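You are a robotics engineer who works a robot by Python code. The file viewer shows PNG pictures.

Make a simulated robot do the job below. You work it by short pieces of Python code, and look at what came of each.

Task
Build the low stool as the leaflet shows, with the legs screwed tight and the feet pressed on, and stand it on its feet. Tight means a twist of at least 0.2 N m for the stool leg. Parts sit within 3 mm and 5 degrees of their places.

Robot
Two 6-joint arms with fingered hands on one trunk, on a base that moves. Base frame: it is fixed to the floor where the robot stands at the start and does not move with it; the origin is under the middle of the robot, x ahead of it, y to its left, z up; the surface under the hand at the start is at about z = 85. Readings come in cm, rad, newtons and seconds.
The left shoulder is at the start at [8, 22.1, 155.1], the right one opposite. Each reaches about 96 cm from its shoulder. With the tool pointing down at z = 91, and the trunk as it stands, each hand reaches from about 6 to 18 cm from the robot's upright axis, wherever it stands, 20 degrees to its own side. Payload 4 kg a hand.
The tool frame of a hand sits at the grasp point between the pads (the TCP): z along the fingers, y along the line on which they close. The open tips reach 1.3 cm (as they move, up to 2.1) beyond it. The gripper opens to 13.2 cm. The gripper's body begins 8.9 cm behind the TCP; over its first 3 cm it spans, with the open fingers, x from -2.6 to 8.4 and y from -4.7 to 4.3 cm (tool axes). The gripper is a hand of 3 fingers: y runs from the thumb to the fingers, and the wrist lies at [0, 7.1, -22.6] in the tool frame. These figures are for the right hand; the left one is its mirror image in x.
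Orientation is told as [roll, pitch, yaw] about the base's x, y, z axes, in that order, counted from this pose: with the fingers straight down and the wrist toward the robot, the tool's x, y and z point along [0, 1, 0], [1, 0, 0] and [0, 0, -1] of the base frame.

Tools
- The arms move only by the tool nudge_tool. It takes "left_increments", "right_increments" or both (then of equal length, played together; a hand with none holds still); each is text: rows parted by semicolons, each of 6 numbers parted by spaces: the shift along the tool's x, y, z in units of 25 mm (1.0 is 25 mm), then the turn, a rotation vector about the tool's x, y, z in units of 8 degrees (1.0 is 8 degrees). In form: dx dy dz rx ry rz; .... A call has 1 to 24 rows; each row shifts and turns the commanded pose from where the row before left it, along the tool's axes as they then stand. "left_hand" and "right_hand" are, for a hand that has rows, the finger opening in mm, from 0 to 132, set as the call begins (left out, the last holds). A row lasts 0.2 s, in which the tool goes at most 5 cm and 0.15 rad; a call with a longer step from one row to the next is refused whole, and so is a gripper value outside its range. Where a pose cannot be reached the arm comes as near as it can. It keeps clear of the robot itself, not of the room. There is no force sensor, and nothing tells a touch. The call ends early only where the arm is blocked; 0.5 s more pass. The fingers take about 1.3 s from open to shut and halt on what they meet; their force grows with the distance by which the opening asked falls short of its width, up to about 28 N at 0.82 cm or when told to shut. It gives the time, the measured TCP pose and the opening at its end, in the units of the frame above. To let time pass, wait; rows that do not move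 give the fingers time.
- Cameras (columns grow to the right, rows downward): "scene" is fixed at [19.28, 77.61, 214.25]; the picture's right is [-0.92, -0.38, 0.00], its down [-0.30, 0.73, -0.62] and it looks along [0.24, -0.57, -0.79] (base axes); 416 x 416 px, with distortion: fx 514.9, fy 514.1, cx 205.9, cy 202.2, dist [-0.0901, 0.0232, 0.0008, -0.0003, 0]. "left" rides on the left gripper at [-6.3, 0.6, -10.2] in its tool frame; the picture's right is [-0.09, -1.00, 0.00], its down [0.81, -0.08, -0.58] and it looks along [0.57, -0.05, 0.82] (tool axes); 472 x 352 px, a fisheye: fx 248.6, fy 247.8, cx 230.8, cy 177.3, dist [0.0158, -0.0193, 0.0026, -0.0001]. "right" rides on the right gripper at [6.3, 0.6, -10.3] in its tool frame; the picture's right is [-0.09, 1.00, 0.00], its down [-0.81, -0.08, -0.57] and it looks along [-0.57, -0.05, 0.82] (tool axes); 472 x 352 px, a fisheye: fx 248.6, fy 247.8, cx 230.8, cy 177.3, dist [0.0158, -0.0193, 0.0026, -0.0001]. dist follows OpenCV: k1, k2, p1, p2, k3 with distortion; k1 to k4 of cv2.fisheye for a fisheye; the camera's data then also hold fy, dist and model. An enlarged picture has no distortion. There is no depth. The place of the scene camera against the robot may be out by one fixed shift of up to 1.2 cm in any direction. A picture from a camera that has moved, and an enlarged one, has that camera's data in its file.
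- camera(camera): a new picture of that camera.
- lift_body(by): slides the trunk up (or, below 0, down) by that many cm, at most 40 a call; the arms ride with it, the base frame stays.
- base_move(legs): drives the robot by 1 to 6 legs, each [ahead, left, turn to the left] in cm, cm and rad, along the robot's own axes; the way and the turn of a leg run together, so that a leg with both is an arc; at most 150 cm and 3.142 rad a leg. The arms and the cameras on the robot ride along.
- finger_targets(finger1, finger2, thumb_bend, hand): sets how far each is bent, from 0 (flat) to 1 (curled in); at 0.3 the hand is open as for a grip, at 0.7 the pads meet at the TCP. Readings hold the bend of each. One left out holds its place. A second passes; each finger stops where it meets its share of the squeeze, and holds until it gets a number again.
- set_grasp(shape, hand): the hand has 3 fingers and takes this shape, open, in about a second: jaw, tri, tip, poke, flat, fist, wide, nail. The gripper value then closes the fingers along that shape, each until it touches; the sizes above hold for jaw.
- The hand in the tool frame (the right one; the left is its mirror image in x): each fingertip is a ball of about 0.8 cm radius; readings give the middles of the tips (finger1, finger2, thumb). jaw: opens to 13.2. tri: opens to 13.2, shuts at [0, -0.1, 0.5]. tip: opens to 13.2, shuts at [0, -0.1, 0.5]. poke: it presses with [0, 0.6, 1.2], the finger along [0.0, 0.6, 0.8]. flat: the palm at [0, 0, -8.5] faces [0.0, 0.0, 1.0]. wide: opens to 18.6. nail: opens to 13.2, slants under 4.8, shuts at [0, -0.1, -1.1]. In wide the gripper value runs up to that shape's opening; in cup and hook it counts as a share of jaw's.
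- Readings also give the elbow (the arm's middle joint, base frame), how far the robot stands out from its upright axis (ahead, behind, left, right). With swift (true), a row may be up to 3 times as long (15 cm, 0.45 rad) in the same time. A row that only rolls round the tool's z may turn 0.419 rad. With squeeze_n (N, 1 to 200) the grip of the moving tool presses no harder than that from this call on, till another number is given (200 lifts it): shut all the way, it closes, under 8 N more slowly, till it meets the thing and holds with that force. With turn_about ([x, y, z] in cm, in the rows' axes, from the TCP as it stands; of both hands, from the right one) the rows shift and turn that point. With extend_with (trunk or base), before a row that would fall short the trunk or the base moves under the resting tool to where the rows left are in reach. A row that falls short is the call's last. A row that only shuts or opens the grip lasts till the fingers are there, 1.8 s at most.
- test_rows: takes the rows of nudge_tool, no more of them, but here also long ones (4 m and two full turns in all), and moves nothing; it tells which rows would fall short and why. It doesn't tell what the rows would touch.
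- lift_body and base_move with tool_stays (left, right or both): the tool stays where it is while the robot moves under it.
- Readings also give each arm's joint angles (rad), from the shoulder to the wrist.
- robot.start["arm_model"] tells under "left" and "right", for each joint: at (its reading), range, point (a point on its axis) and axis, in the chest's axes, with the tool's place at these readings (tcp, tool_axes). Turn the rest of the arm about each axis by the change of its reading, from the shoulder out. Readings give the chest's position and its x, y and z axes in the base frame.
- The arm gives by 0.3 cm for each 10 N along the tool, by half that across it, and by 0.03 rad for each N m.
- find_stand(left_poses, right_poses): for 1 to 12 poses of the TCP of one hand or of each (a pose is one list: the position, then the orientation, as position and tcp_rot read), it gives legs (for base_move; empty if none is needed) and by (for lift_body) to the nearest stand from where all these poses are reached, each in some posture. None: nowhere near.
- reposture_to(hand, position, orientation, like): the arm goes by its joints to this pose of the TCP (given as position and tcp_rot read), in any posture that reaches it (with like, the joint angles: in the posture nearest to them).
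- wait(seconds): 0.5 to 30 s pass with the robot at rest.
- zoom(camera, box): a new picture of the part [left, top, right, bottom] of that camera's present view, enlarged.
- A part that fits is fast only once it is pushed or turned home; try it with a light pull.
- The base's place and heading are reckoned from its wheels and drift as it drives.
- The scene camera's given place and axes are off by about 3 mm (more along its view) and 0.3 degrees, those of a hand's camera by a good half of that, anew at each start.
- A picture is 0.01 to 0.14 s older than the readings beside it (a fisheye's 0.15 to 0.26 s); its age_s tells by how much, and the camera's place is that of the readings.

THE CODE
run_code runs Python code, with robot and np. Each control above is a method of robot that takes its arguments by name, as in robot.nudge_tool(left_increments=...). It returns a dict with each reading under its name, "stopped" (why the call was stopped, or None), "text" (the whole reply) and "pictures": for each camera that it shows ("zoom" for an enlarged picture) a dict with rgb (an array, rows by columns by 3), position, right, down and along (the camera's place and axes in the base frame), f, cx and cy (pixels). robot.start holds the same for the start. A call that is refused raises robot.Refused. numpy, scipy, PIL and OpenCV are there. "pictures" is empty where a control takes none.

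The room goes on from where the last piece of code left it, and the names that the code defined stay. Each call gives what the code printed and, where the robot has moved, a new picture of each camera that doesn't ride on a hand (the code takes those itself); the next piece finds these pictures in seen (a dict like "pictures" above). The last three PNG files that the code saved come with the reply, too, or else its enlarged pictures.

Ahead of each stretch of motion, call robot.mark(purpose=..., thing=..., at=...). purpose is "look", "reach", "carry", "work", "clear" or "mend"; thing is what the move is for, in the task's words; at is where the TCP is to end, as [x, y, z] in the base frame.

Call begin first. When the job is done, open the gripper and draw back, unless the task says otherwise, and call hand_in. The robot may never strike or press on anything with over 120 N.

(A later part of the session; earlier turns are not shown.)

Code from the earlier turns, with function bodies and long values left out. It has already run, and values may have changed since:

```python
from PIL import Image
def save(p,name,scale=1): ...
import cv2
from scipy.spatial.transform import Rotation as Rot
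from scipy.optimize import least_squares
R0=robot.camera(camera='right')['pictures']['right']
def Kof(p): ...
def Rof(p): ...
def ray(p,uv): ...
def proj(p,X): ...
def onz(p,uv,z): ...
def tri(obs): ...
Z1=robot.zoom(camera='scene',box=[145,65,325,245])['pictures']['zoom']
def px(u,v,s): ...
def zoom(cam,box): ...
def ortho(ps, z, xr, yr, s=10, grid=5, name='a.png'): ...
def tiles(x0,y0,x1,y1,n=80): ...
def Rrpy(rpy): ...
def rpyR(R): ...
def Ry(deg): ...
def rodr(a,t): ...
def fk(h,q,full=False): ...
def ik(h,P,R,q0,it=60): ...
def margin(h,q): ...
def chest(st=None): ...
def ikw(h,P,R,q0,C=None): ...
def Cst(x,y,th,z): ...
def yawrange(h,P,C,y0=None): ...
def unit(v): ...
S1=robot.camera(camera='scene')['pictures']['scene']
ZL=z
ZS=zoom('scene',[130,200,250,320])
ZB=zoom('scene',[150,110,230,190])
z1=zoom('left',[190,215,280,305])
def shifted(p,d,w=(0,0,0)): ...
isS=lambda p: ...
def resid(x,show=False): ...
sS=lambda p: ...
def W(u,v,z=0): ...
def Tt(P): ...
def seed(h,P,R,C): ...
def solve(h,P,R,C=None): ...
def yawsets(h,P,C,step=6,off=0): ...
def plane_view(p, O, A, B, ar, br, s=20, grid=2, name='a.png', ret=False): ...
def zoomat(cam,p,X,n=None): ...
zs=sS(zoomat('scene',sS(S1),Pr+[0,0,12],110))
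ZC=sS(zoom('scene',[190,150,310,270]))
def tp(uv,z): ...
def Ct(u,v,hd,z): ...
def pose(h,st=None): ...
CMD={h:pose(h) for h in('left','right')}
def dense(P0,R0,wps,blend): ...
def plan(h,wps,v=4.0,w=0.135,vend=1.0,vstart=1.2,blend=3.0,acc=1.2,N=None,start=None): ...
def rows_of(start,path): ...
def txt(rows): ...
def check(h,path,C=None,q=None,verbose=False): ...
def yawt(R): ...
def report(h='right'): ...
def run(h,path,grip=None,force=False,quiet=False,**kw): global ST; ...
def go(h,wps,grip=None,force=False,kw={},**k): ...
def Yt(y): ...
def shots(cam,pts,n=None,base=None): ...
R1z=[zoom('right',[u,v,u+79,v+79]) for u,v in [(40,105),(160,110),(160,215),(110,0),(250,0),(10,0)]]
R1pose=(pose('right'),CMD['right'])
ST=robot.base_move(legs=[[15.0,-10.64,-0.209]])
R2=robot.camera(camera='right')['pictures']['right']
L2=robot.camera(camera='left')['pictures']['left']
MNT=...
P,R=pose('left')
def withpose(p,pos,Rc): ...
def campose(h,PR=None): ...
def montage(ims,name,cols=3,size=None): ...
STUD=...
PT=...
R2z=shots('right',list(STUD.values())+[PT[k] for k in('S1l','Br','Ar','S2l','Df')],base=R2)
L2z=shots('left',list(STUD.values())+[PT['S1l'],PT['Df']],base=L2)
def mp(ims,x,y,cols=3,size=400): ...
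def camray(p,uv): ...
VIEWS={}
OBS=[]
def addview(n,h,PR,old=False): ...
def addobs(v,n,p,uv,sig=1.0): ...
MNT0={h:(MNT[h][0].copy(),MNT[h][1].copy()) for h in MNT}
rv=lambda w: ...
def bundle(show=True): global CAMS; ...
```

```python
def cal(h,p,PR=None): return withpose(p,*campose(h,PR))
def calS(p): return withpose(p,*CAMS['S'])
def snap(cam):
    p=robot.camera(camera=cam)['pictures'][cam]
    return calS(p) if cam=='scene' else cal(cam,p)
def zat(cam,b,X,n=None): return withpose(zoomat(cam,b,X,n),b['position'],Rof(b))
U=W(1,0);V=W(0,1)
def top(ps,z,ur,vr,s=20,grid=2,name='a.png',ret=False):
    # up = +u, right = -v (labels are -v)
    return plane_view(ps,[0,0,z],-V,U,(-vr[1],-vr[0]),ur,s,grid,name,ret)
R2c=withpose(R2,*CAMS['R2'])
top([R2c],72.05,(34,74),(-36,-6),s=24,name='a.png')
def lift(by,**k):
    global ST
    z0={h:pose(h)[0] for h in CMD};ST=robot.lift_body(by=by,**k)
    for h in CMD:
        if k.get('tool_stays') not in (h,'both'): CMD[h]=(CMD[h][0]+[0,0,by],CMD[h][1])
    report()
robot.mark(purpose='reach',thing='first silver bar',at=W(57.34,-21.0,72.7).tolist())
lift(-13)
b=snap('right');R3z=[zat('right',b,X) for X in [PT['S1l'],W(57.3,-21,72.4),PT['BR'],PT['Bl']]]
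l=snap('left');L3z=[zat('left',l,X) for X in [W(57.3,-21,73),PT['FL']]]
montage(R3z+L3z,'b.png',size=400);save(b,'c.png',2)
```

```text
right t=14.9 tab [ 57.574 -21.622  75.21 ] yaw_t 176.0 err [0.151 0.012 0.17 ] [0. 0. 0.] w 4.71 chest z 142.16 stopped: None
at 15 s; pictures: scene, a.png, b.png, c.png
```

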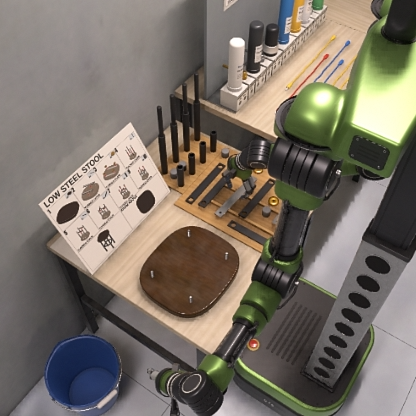

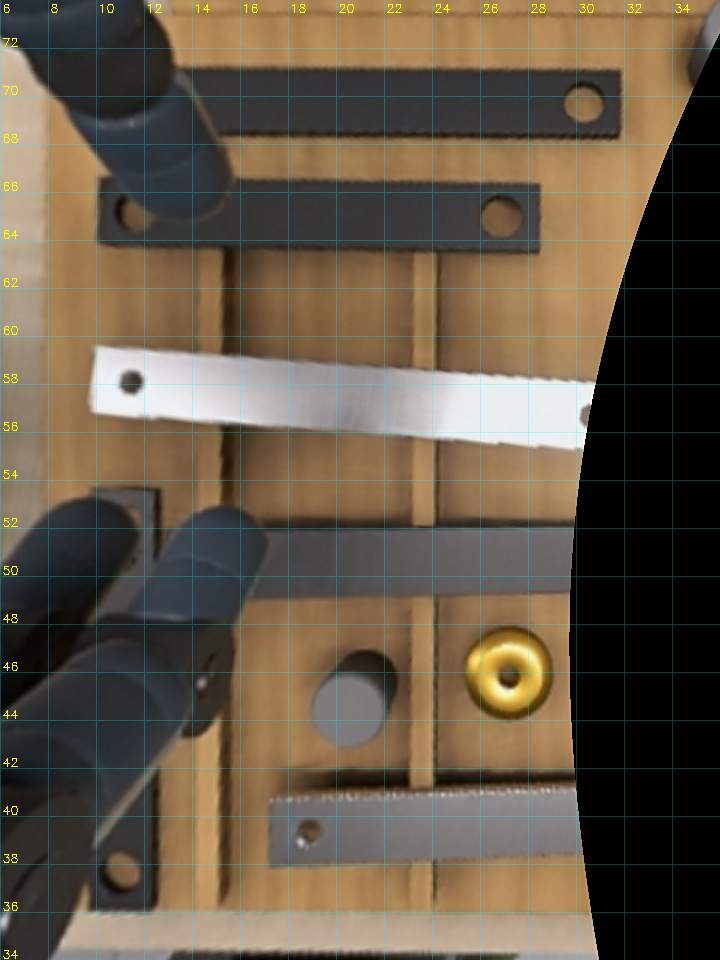

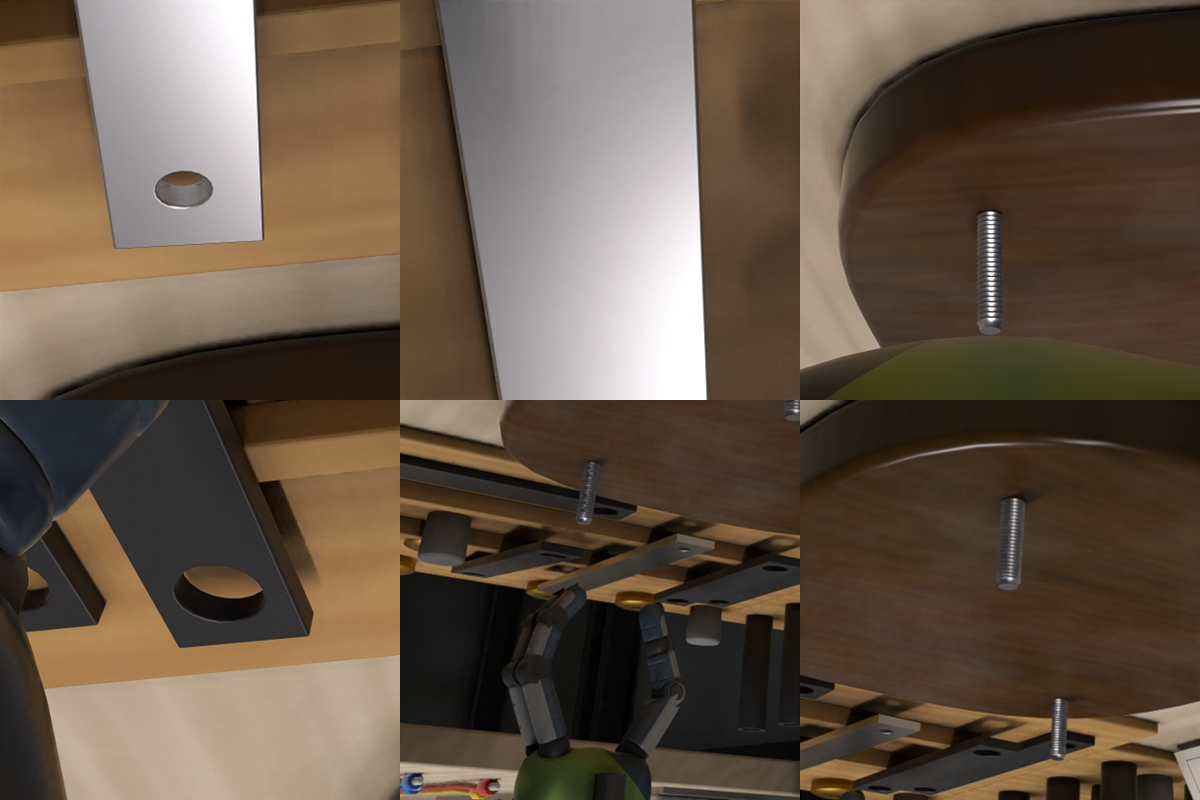

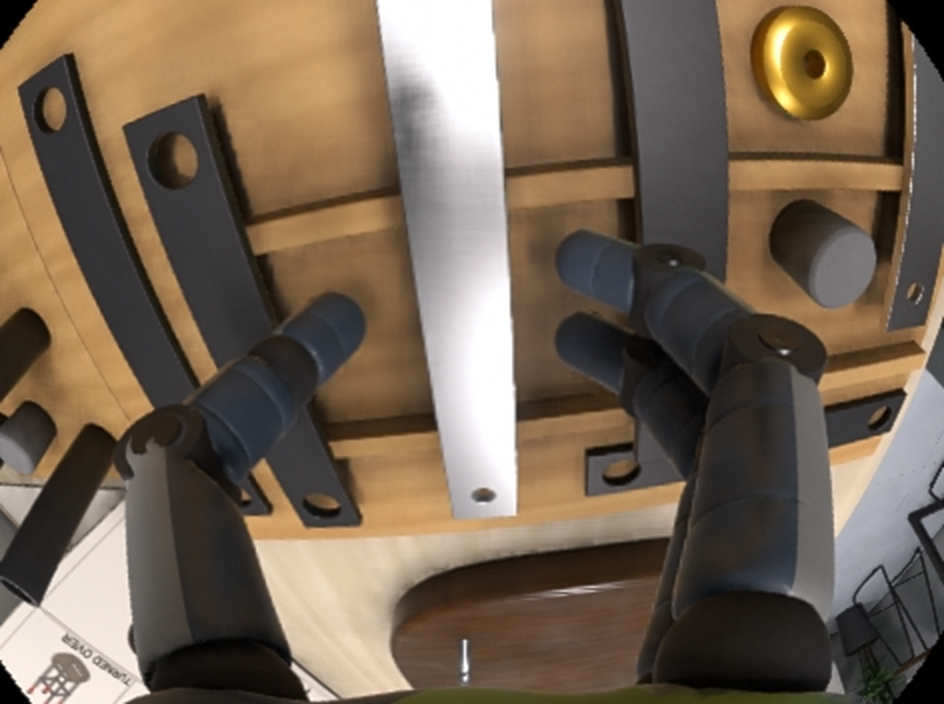

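```python
addview('R3','right',pose('right'));addview('L3','left',pose('left'))
for n,x,y in [('S1l',183.5,189.5),('BR',990,329),('Bl',219,593)]: addobs('R3',n,*mp(R3z,x,y),1.3)
for n,x,y in [('Br',172,160),('Ar',50,109),('w4',817,64),('f1',840,265),('S2l',915,293),('Df',880,416),('Db',621,470)]: addobs('R3',n,b,px(x,y,2),0.7)
for n,x,y in [('FL',1008,585),('BR',1058,757),('FR',583,521),('S1l',683,549)]: addobs('L3',n,*mp(L3z,x,y),1.2)
bundle()
def circ(c,r,n=(0,0,1),k=48,a0=0,a1=360):
    n=unit(n);e1=unit(np.cross(n,[0.3,1,0.2]) if abs(n[2])<0.9 else U-n*(U@n));e2=np.cross(n,e1)
    t=np.radians(np.linspace(a0,a1,k));return np.array(c)+r*(np.outer(np.cos(t),e1)+np.outer(np.sin(t),e2))
def draw(p,curves,scale=1,col=(0,255,0)):
    im=cv2.resize(p['rgb'],None,fx=scale,fy=scale,interpolation=cv2.INTER_CUBIC) if scale!=1 else p['rgb'].copy()
    for c in curves:
        uv=np.atleast_2d((proj(p,c)+.5)*scale-.5)
        for q_ in uv:
            if np.all(np.abs(q_)<1e4): cv2.circle(im,(int(round(q_[0]*8)),int(round(q_[1]*8))),7,col,-1,cv2.LINE_AA,3)
    return im
def tipcurves(p,h='right',PR=None,r=0.8):
    P,R=PR or pose(h);out=[]
    for t in ST[h+'_fingertips']:
        c=P+R@np.array(t);out.append(circ(c,r,c-p['position'],36))
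    return out
b=cal('right',b);P,R=pose('right')
zs=[zat('right',b,P+R@np.array(t)) for t in ST['right_fingertips']]
montage([draw(z,tipcurves(z)) for z in zs],'a.png',size=472)
```

```text
Traceback (most recent call last):
  File "code22", line 5, in <module>
    for n,x,y in [('FL',1008,585),('BR',1058,757),('FR',583,521),('S1l',683,549)]: addobs('L3',n,*mp(L3z,x,y),1.2)
                                                                                                  ~~^^^^^^^^^
  File "code20", line 3, in mp
    p=ims[int(y//size)*cols+int(x//size)];s=size/p['rgb'].shape[0]
      ~~~^^^^^^^^^^^^^^^^^^^^^^^^^^^^^^^^
IndexError: list index out of range
at 15 s; pictures: none, as the robot has not moved
```

```python
for n,x,y in [('FL',1008,585),('BR',1058,757),('FR',583,521),('S1l',683,549)]: addobs('L3',n,*mp(R3z+L3z,x,y),1.2)
bundle()
def circ(c,r,n=(0,0,1),k=48,a0=0,a1=360):
    n=unit(n);e1=unit(np.cross(n,[0.3,1,0.2]) if abs(n[2])<0.9 else U-n*(U@n));e2=np.cross(n,e1)
    t=np.radians(np.linspace(a0,a1,k));return np.array(c)+r*(np.outer(np.cos(t),e1)+np.outer(np.sin(t),e2))
def draw(p,curves,scale=1,col=(0,255,0)):
    im=cv2.resize(p['rgb'],None,fx=scale,fy=scale,interpolation=cv2.INTER_CUBIC) if scale!=1 else p['rgb'].copy()
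    for c in curves:
        uv=np.atleast_2d((proj(p,c)+.5)*scale-.5)
        for q_ in uv:
            if np.all(np.abs(q_)<1e4): cv2.circle(im,(int(round(q_[0]*8)),int(round(q_[1]*8))),7,col,-1,cv2.LINE_AA,3)
    return im
def tipcurves(p,h='right',PR=None,r=0.8):
    P,R=PR or pose(h);out=[]
    for t in ST[h+'_fingertips']:
        c=P+R@np.array(t);out.append(circ(c,r,c-p['position'],36))
    return out
b=cal('right',b);P,R=pose('right')
zs=[zat('right',b,P+R@np.array(t)) for t in ST['right_fingertips']]
montage([draw(z,tipcurves(z)) for z in zs],'a.png',size=472)
```

```text
mount [-0.166  0.08   0.173 -0.003  0.001  0.001  0.054 -0.025 -0.165  0.001  0.    -0.   ] base [-0.038  0.187 -0.007] rms 0.62
R0 [ 0.006 -0.01   0.081  0.    -0.001  0.   ]
R1 [-0.006  0.031 -0.064  0.     0.    -0.002]
L1 [ 0.003 -0.011  0.004  0.001  0.001  0.   ]
R2 [ 0.06  -0.049 -0.006 -0.001 -0.     0.   ]
L2 [ 0.04   0.069 -0.047  0.    -0.     0.   ]
S [-0.54  -0.475 -0.172  0.001  0.002  0.   ]
R3 [-0.066  0.024 -0.021  0.001  0.     0.   ]
L3 [-0.035 -0.04   0.097 -0.002 -0.    -0.   ]
bad [('L2', 'Bl', array([-2. ,  3.6])), ('L1', 's1', array([ 0.1, -2.3]))]
Al [ 70.289 -11.33   71.204]
Ar [ 70.247 -30.352  71.166]
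BL [61.769 21.692 75.827]
BR [61.139  2.731 75.867]
Bl [ 65.178 -11.746  72.417]
Br [ 64.895 -26.838  72.42 ]
Cl [ 51.01  -15.389  73.122]
Db [ 52.037 -10.473  71.199]
Df [ 36.996 -10.392  71.17 ]
FL [46.729 22.151 75.845]
FR [46.141  3.213 75.828]
S1l [ 58.084 -11.583  72.414]
S1r [ 56.763 -30.454  72.4  ]
S2l [ 39.839 -19.041  72.716]
S2r [ 39.79  -37.989  71.286]
f1 [ 45.211 -20.901  73.325]
l1 [ 85.848 -16.69  102.64 ]
l2 [ 85.792 -23.706 102.628]
l3 [ 85.66  -30.624 102.64 ]
l4 [ 85.562 -37.567 102.633]
s1 [ 77.52  -15.296  80.193]
s2 [ 77.413 -22.214  80.282]
s3 [ 77.311 -29.189  80.276]
s4 [ 77.287 -36.155  80.2  ]
w1 [ 65.173 -35.79   71.683]
w2 [ 57.847 -37.02   71.635]
w3 [ 44.923 -36.851  71.5  ]
w4 [ 45.67  -27.13   71.718]
at 15 s; pictures: a.png
```

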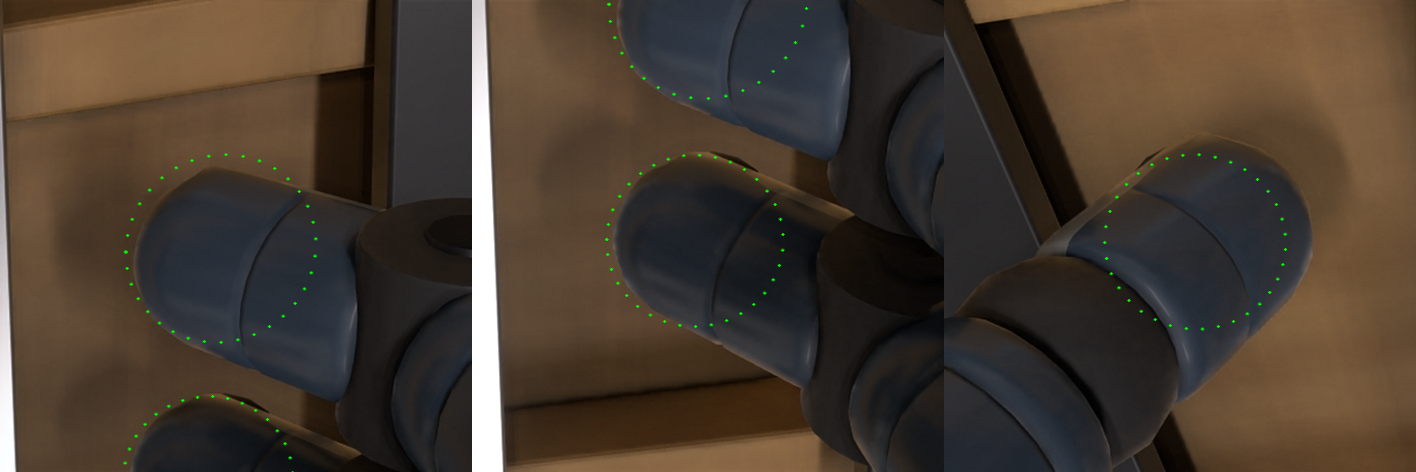

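```python
CMD['right']=(W(57.5,-21.61,75.17),pose('right')[1])
def grip(h,w,n=None,rows=1):
    global ST
    a={h+'_increments':'; '.join(['0 0 0 0 0 0']*rows),h+'_hand':float(w)}
    if n:a['squeeze_n']=n
    ST=robot.nudge_tool(**a);report(h);print(ST[h+'_fingertips'],ST[h+'_bend'])
c=(PT['S1l']+PT['S1r'])/2;d=unit(PT['S1l']-PT['S1r']);yw=np.degrees(np.arctan2(d[1],d[0]))+90
Rg=Ry(yw);Pg=c+d*0.15;Pg[2]=72.68
go('right',[(Pg+[0,0,1.2],Rg),(Pg,Rg)],v=1.5,vend=0.7)
grip('right',0,15)
b=snap('right');save(b,'a.png',2)
l=snap('left');save(zat('left',l,Pg,60),'b.png',2)
```

```text
right t=15.9 tab [ 57.481 -20.753  72.64 ] yaw_t 176.0 err [ 0.047  0.116 -0.04 ] [-0.001 -0.004 -0.   ] w 4.71 chest z 142.2 stopped: None
right t=17.7 tab [ 57.551 -20.748  72.59 ] yaw_t 176.0 err [ 0.117  0.121 -0.09 ] [-0.001 -0.002 -0.   ] w 2.4 chest z 142.19 stopped: None
[[1.22, 2.05, 0.46], [-1.21, 2.02, 0.51], [0.03, -2.06, 0.37]] [0.63, 0.63, 0.62]
at 18 s; pictures: scene, a.png, b.png
```

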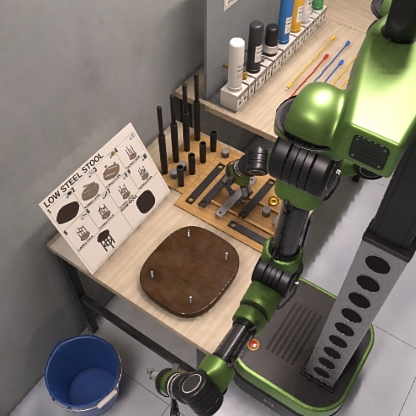

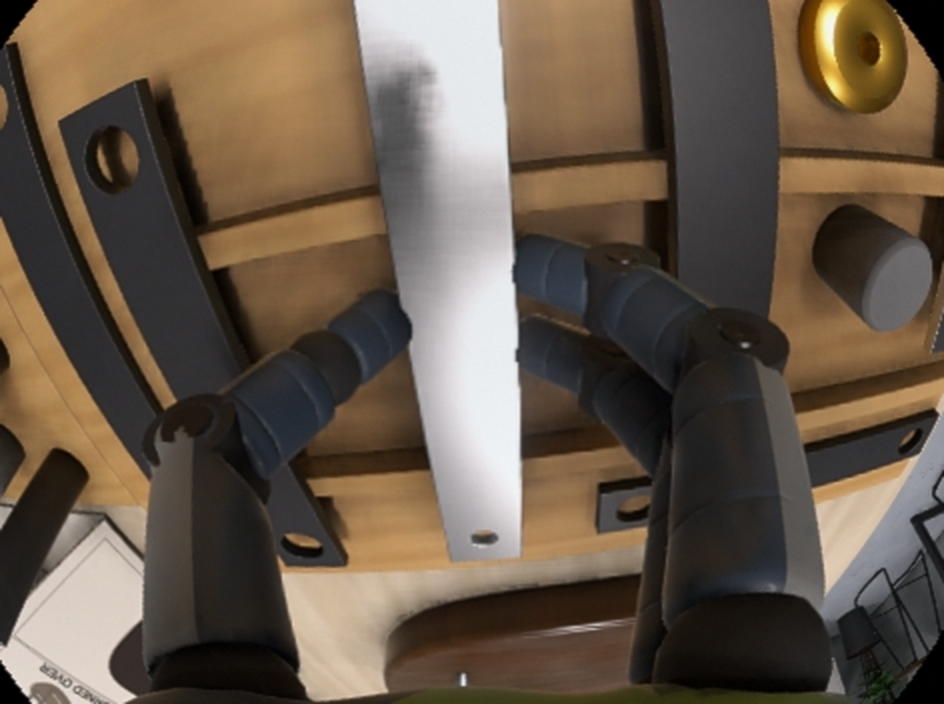

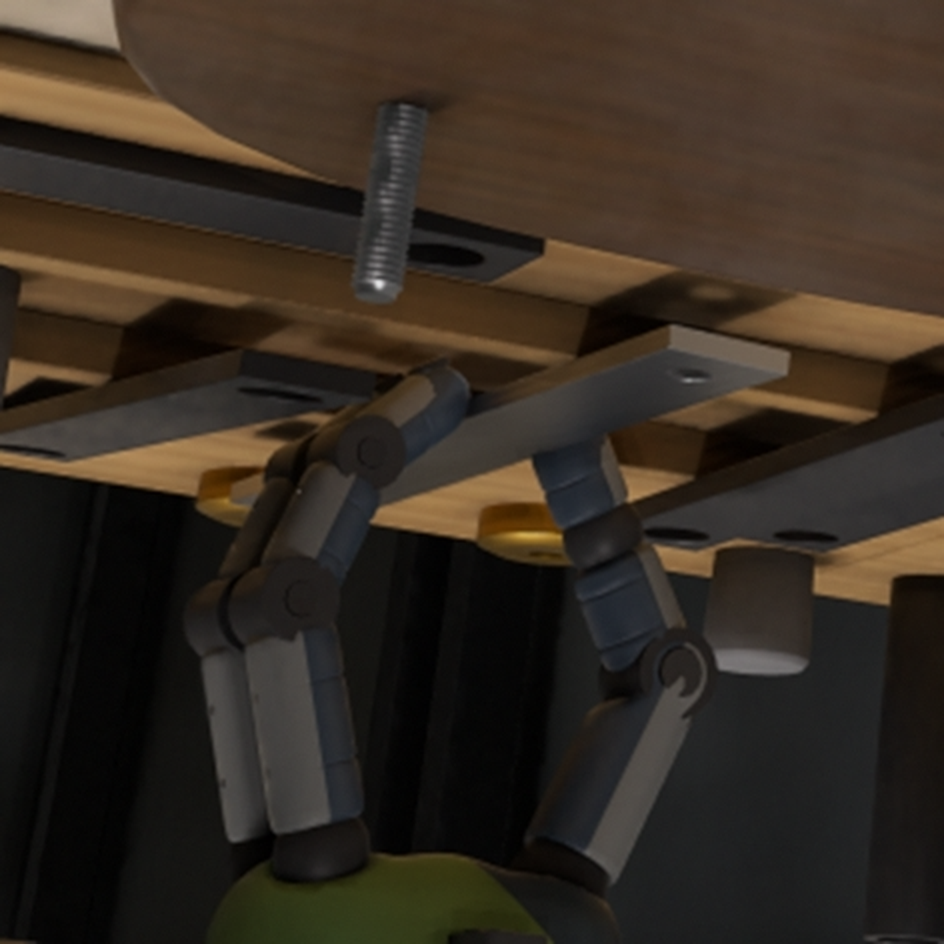

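```python
c=(PT['BL']+PT['BR'])/2;d=unit(PT['BL']-PT['BR']);Rp=Ry(np.degrees(np.arctan2(d[1],d[0]))+90)
Pp=c+d*0.2;Pp[2]=77.4
robot.mark(purpose='carry',thing='first silver bar',at=[*Pp[:2],74.0])
P0=CMD['right'][0]
go('right',[(P0+[0,0,6.6],Rg),(Pp+[0,0,2.0],Rp),(Pp,Rp)],v=3.5,vstart=0.7,vend=0.7,blend=3,acc=0.9)
def look(pts_r,pts_l=[],pts_s=[],name='a.png',size=472,nl=None,ns=None,curves=None,cols=3):
    global b,l,s_
    out=[]
    if len(pts_r): b=snap('right');out+=[zat('right',b,X) for X in pts_r]
    if len(pts_l): l=snap('left');out+=[zat('left',l,X,nl) for X in pts_l]
    if len(pts_s): s_=snap('scene');out+=[zat('scene',s_,X,ns) for X in pts_s]
    montage([draw(z,curves,size/z['rgb'].shape[0]) for z in out] if curves else out,name,size=size,cols=cols);return out
Zs=look([PT['BL'],Pp-d*3],[PT['BL'],PT['BR']],[PT['BL'],PT['BR']],nl=40,ns=40);save(b,'b.png',2)
```

```text
right t=21.3 tab [61.409 12.327 77.29 ] yaw_t 178.0 err [-0.052 -0.084 -0.11 ] [ 0.001 -0.    -0.001] w 2.4 chest z 142.16 stopped: None
at 21 s; pictures: scene, a.png, b.png
```

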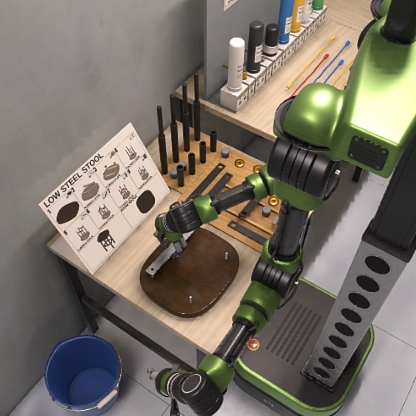

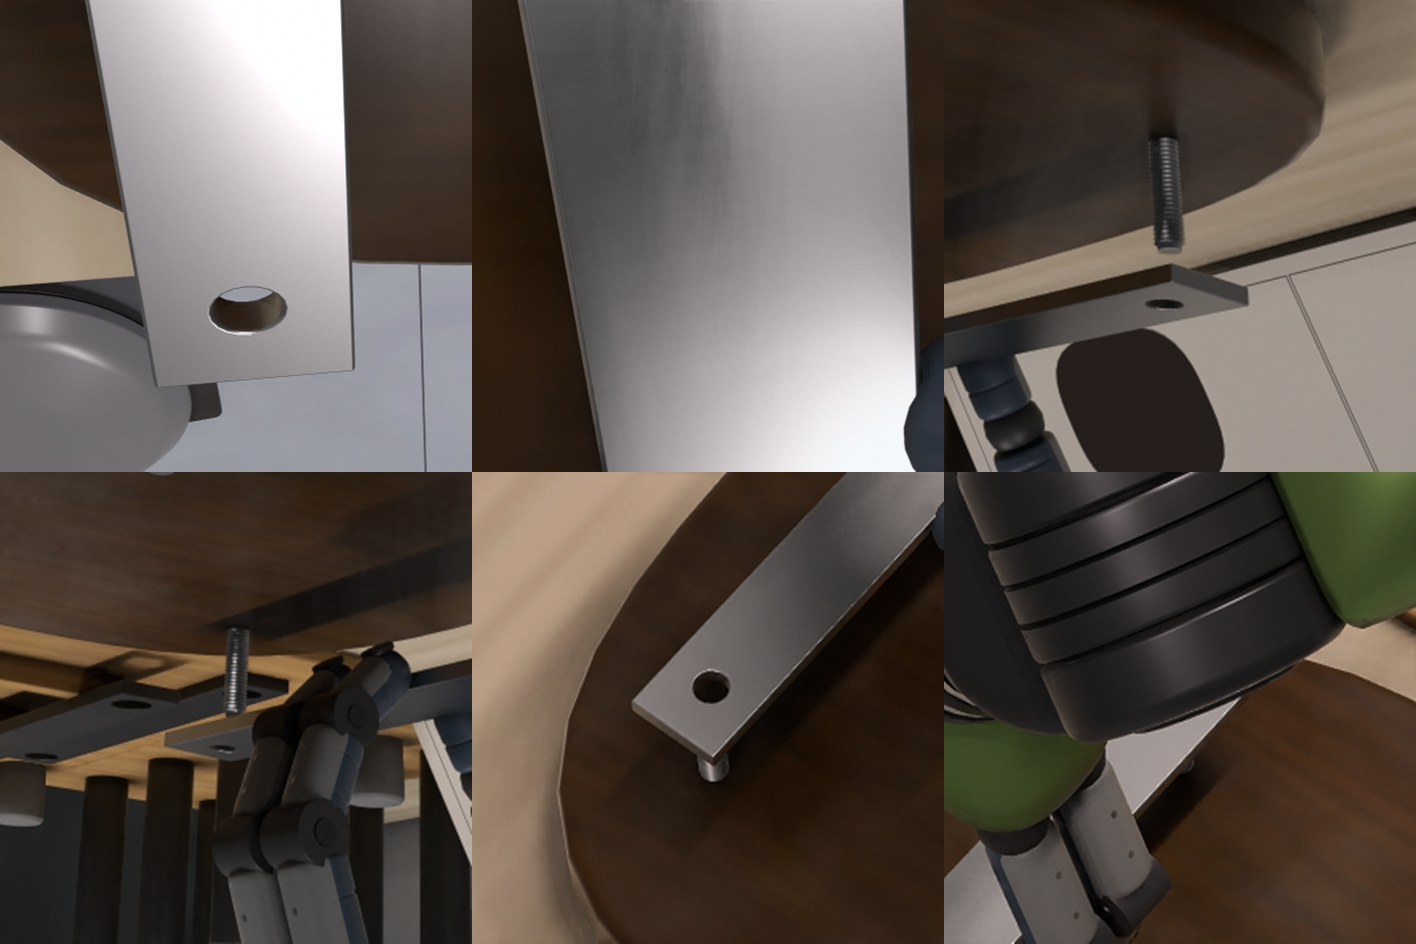

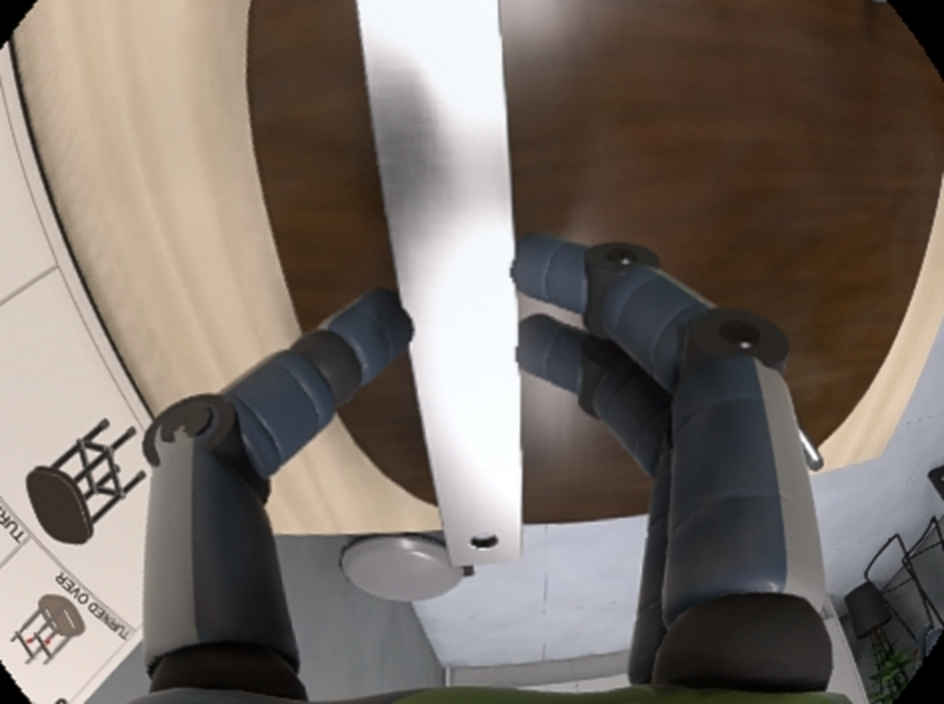

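```python
M=lambda x,y,Z=None: mp(Z or Zs,x,y,3,472)
def refit(obs,sp=0.08,sr=0.002,sig=1.0):
    # obs: (picture,uv,X) of one camera pose -> function that corrects pictures of that pose
    p0=obs[0][0];P0=np.array(p0['position']);R0_=Rof(p0)
    def f(x):
        r=[]
        for p,uv,X in obs: r+=list((proj(withpose(p,P0+x[:3],rv(x[3:])@R0_),X)-uv)/sig)
        return np.r_[r,x[:3]/sp,x[3:]/sr]
    s=least_squares(f,np.zeros(6));print('refit',s.x,'res',f(s.x)[:-6].round(1))
    return lambda o:(withpose(o[0],P0+s.x[:3],rv(s.x[3:])@R0_),o[1])
fl=refit([(*M(1169,250),PT['BL']),(*M(235,713),PT['BR'])])
hl,e=tri([M(248,310.5),fl(M(1164,304)),M(711.5,687)]);print(Tt(hl-PT['BL']),e)
print(Tt(tri([fl(M(1164,304)),M(711.5,687)])[0]-PT['BL']),Tt(tri([M(248,310.5),M(711.5,687)])[0]-PT['BL']))
def onsphere(o,c,r):
    d=ray(*o);p=o[0]['position']-c;B=d@p;t=-B+np.sqrt(B*B-p@p+r*r);return o[0]['position']+t*d
hr=onsphere(fl(M(225,749)),hl,18.97);print(Tt(hr-PT['BR']))
P,R=pose('right');print('in tool',R.T@(hl-P),R.T@(hr-P))
for o in [M(90,2),M(157,385),M(353,370),M(341,2),M(526,2),M(607,468),M(904,2),M(915,330)]: print(R.T@(onz(*o,hl[2])-P))
```

```text
refit [ 0.026  0.173 -0.167  0.002  0.003  0.001] res [ 1.4 -2.2 -1.4  1.7]
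[-0.24  -0.098  1.463] [0.09, 0.03, 0.1]
[-0.358 -0.024  1.531] [-0.232 -0.083  1.425]
[-0.22  -0.095  1.167]
in tool [-9.266  0.196  0.009] [9.703 0.159 0.246]
[-3.544 -1.21   0.003]
[-10.918  -1.269   0.011]
[-10.813   1.458   0.011]
[-3.801  1.462  0.004]
[ 4.757 -1.152 -0.005]
[ 1.137 -1.187 -0.001]
[ 4.511  1.47  -0.005]
[ 2.119  1.472 -0.002]
at 21 s; pictures: none, as the robot has not moved
```

```python
P0,R0_=CMD['right'];P1=P0+W(0.24,0.09,0)
go('right',[(P1+[0,0,-0.3],R0_),(P1+[0,0,-3.0],R0_)],v=0.9,vstart=0.4,vend=0.6,blend=0.2,acc=0.3)
Zs=look([PT['BL']],[PT['BL']-[0,0,1],PT['BR']-[0,0,1]],nl=40,ns=40)
```

```text
right t=22.6 tab [61.726 12.517 74.46 ] yaw_t 178.2 err [0.026 0.016 0.06 ] [-0.001  0.     0.001] w 2.43 chest z 142.17 stopped: None
at 23 s; pictures: scene, a.png
```

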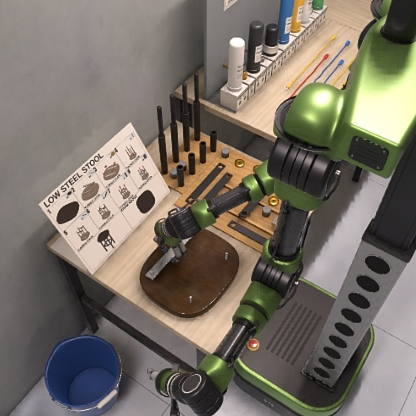

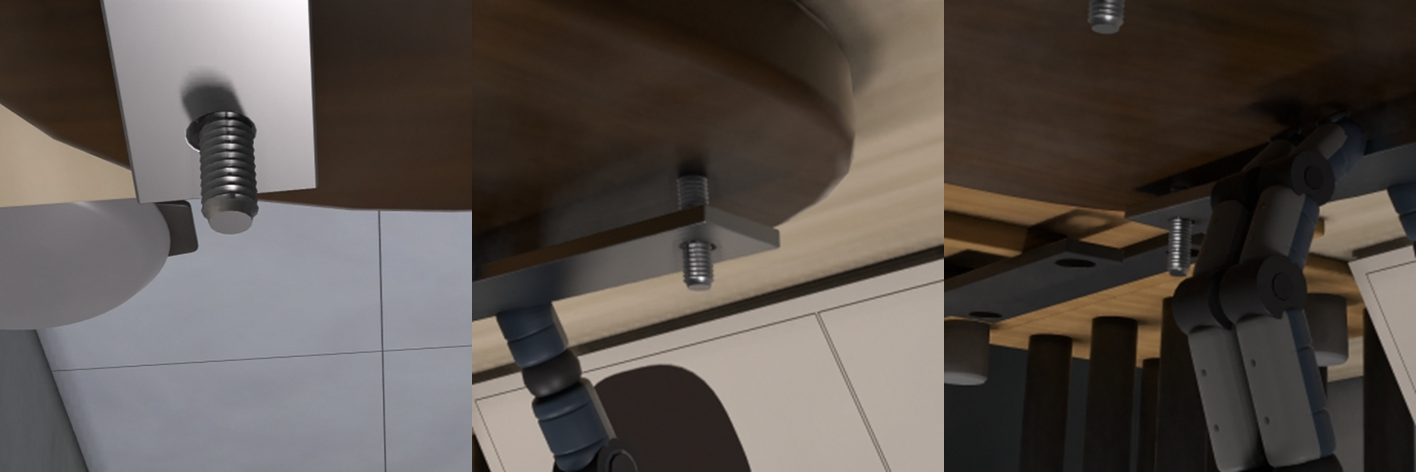

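```python
robot.mark(purpose='clear',thing='first silver bar',at=(CMD['right'][0]+[0,0,5]).tolist())
grip('right',41)
def barframe(a,b_):
    # tool x from a (left end) to b_ (right end), z down
    x=unit(b_-a);y=unit(np.cross([0,0,-1.],x));return np.c_[x,y,np.cross(x,y)]
Rg=barframe(PT['S2l'],PT['S2r']);c=(PT['S2l']+PT['S2r'])/2
Pg=c+Rg[:,2]*(0.3-0.45)-Rg[:,1]*0.08
P0,R0_=CMD['right']
path=plan('right',[(P0+[0,0,5],R0_),(Pg+[0,0,7.5],Rg),(Pg+[0,0,3],Rg)],v=4,vend=0.8,blend=3)
print(len(path),check('right',path),check('right',path+[(Pg,Rg)]))
```

```text
right t=24.4 tab [61.856 12.627 74.33 ] yaw_t 178.0 err [ 0.156  0.125 -0.07 ] [ 0.001 -0.002 -0.001] w 3.77 chest z 142.17 stopped: None
[[1.19, 2.37, 0.4], [-1.19, 2.5, 0.4], [0.01, -2.61, 0.24]] [0.61, 0.6, 0.59]
16 (-0.072, 0.37, array([-0.066, -0.735,  0.   ,  1.99 ,  0.034, -0.556, -3.002])) (-0.075, 0.37, array([-0.067, -0.699,  0.   ,  1.882,  0.037, -0.484, -3.002]))
at 24 s; pictures: scene
```

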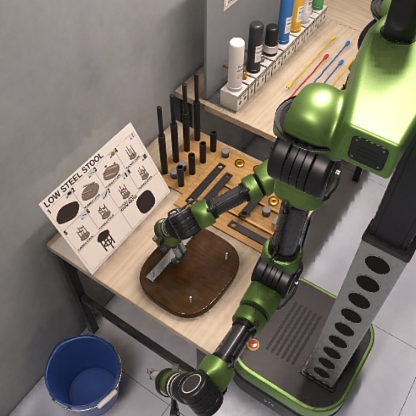

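```python
Rg=Yt(179.85);Pg=c+V*0.3+[0,0,-0.3+0.47]-Rg[:,1]*0.08
path=plan('right',[(P0+[0,0,5],R0_),(Pg+[0,0,7.5],Rg),(Pg+[0,0,3],Rg)],v=4,vend=0.8,blend=3)
print(len(path),check('right',path),check('right',path+[(Pg,Rg)]))
t=robot.test_rows(right_increments=txt(rows_of(CMD['right'],path+[(Pg,Rg)])))['text'];print(t)
if 'every row' in t:
    robot.mark(purpose='reach',thing='second silver bar',at=Pg.tolist())
    run('right',path)
    Zs=look([PT['S2l'],PT['w4'],PT['Df']],[],[PT['BL'],PT['BR']],ns=40);save(b,'b.png',2)
    top([b],72.0,(34,52),(-38,-14),s=36,grid=1,name='c.png')
```

```text
16 (0.323, 0.22, array([-0.283, -0.727,  0.   ,  1.99 , -0.313, -0.609, -2.662])) (0.323, 0.22, array([-0.284, -0.692,  0.   ,  1.882, -0.351, -0.54 , -2.617]))
every row is in reach
right fingertips at the last pose, as now bent (base frame): [[30.6, -36.6, 71.7], [31.0, -34.2, 71.7], [35.8, -36.5, 71.8]]
right t=28.9 tab [ 39.866 -28.351  75.04 ] yaw_t 180.0 err [-0.029 -0.136 -0.131] [-0.001 -0.002  0.003] w 4.16 chest z 142.23 stopped: None
at 29 s; pictures: scene, a.png, b.png, c.png
```

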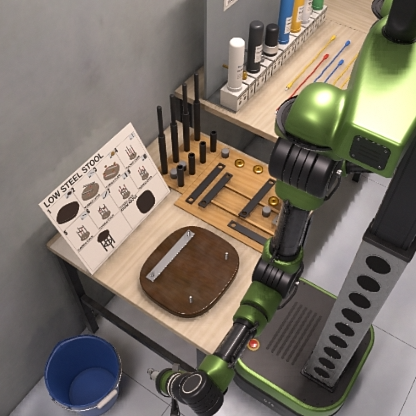

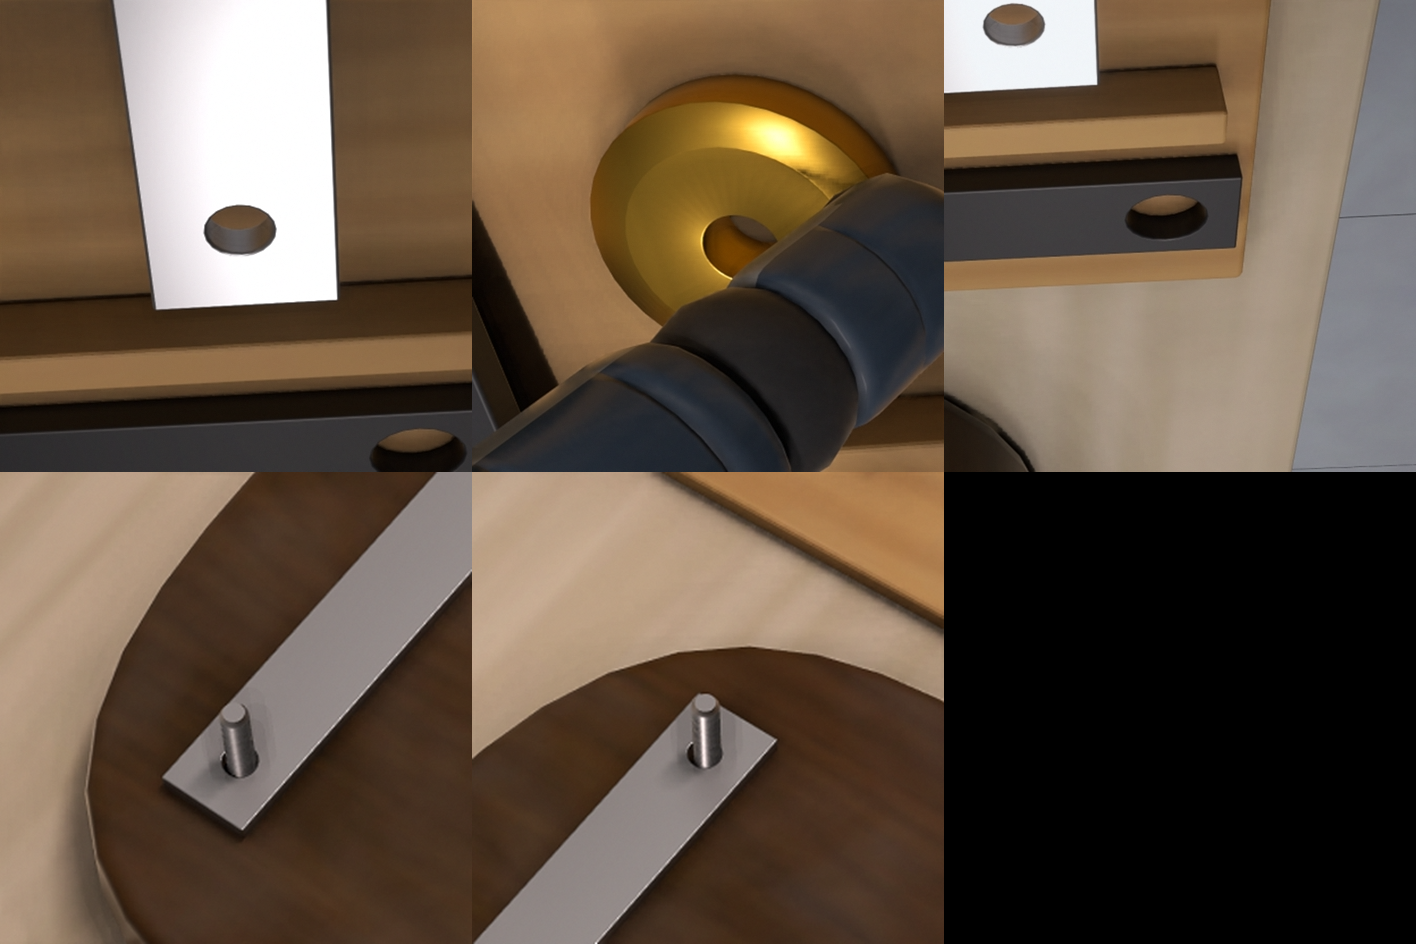

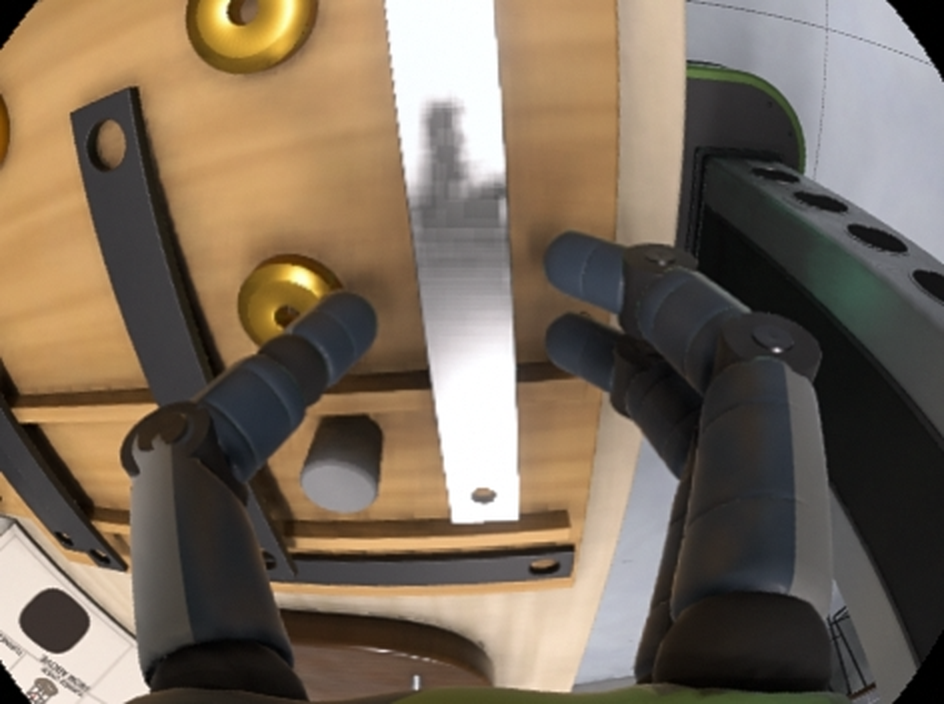

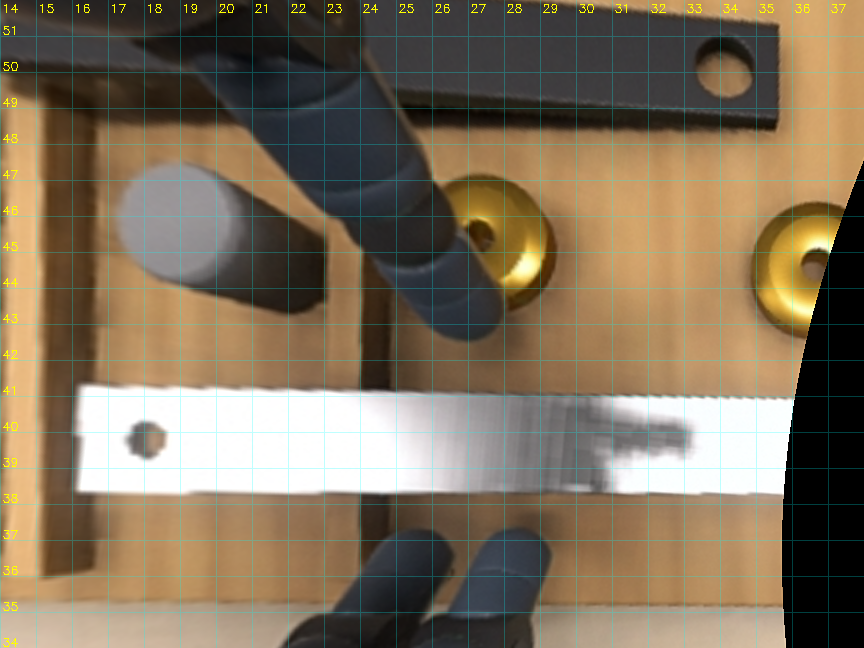

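```python
addview('R4','right',pose('right'))
for n,x,y in [('S2l',240,230),('w4',743,247),('Df',1166,217)]: addobs('R4',n,*M(x,y),1.5)
for n,x,y in [('Cr',107,146),('w3',245,8),('f1',340,478),('Cl',268,560)]: addobs('R4',n,b,px(x,y,2),0.8)
addobs('S','Cr',ZC,px(669,266,2.4),0.7)
SB=(M(233,712),M(705,704));print([Tt(onz(*o,75.85)) for o in SB])
go('right',[(Pg,Rg)],v=1.3,vend=0.7)
grip('right',0,15)
Rb=barframe(PT['S2l'],PT['S2r']);cb=(PT['S2l']+PT['S2r'])/2
def place_pose(Rb,cb,Pg,Rg,Rt,ct): 
    D=Rt@Rb.T;return ct+D@(Pg-cb),D@Rg
ct=(PT['FL']+PT['FR'])/2;ct[2]=77.1;Rt=barframe(PT['FL']*[1,1,0],PT['FR']*[1,1,0])
Pp,Rp=place_pose(Rb,cb,Pg,Rg,Rt,ct)
robot.mark(purpose='carry',thing='second silver bar',at=[*Pp[:2],74.3])
go('right',[(Pg+[0,0,7.3],Rg),(Pp+[0,0,2.2],Rp),(Pp,Rp)],v=3.5,vstart=0.7,vend=0.7,blend=3,acc=0.9)
Zs=look([PT['FL'],Pp-Rt[:,0]*-3],[PT['FL'],PT['FR']],[PT['FL'],PT['FR']],nl=40,ns=40);save(b,'b.png',2)
```

```text
[array([61.72 , 21.713, 75.85 ]), array([61.096,  2.758, 75.85 ])]
right t=30.1 tab [ 40.098 -28.24   72.21 ] yaw_t 180.0 err [ 0.203 -0.025  0.039] [-0.001 -0.002  0.003] w 4.2 chest z 142.25 stopped: None
right t=31.0 tab [ 40.028 -28.296  72.28 ] yaw_t 180.0 err [ 0.133 -0.081  0.109] [-0.002 -0.007  0.003] w 2.73 chest z 142.24 stopped: None
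[[1.22, 2.17, 0.5], [-1.22, 2.18, 0.47], [0.0, -2.2, 0.39]] [0.61, 0.62, 0.62]
right t=35.3 tab [46.69  13.083 77.17 ] yaw_t 178.3 err [ 0.166  0.092 -0.077] [0.    0.001 0.001] w 2.5 chest z 142.11 stopped: None
at 35 s; pictures: scene, a.png, b.png
```

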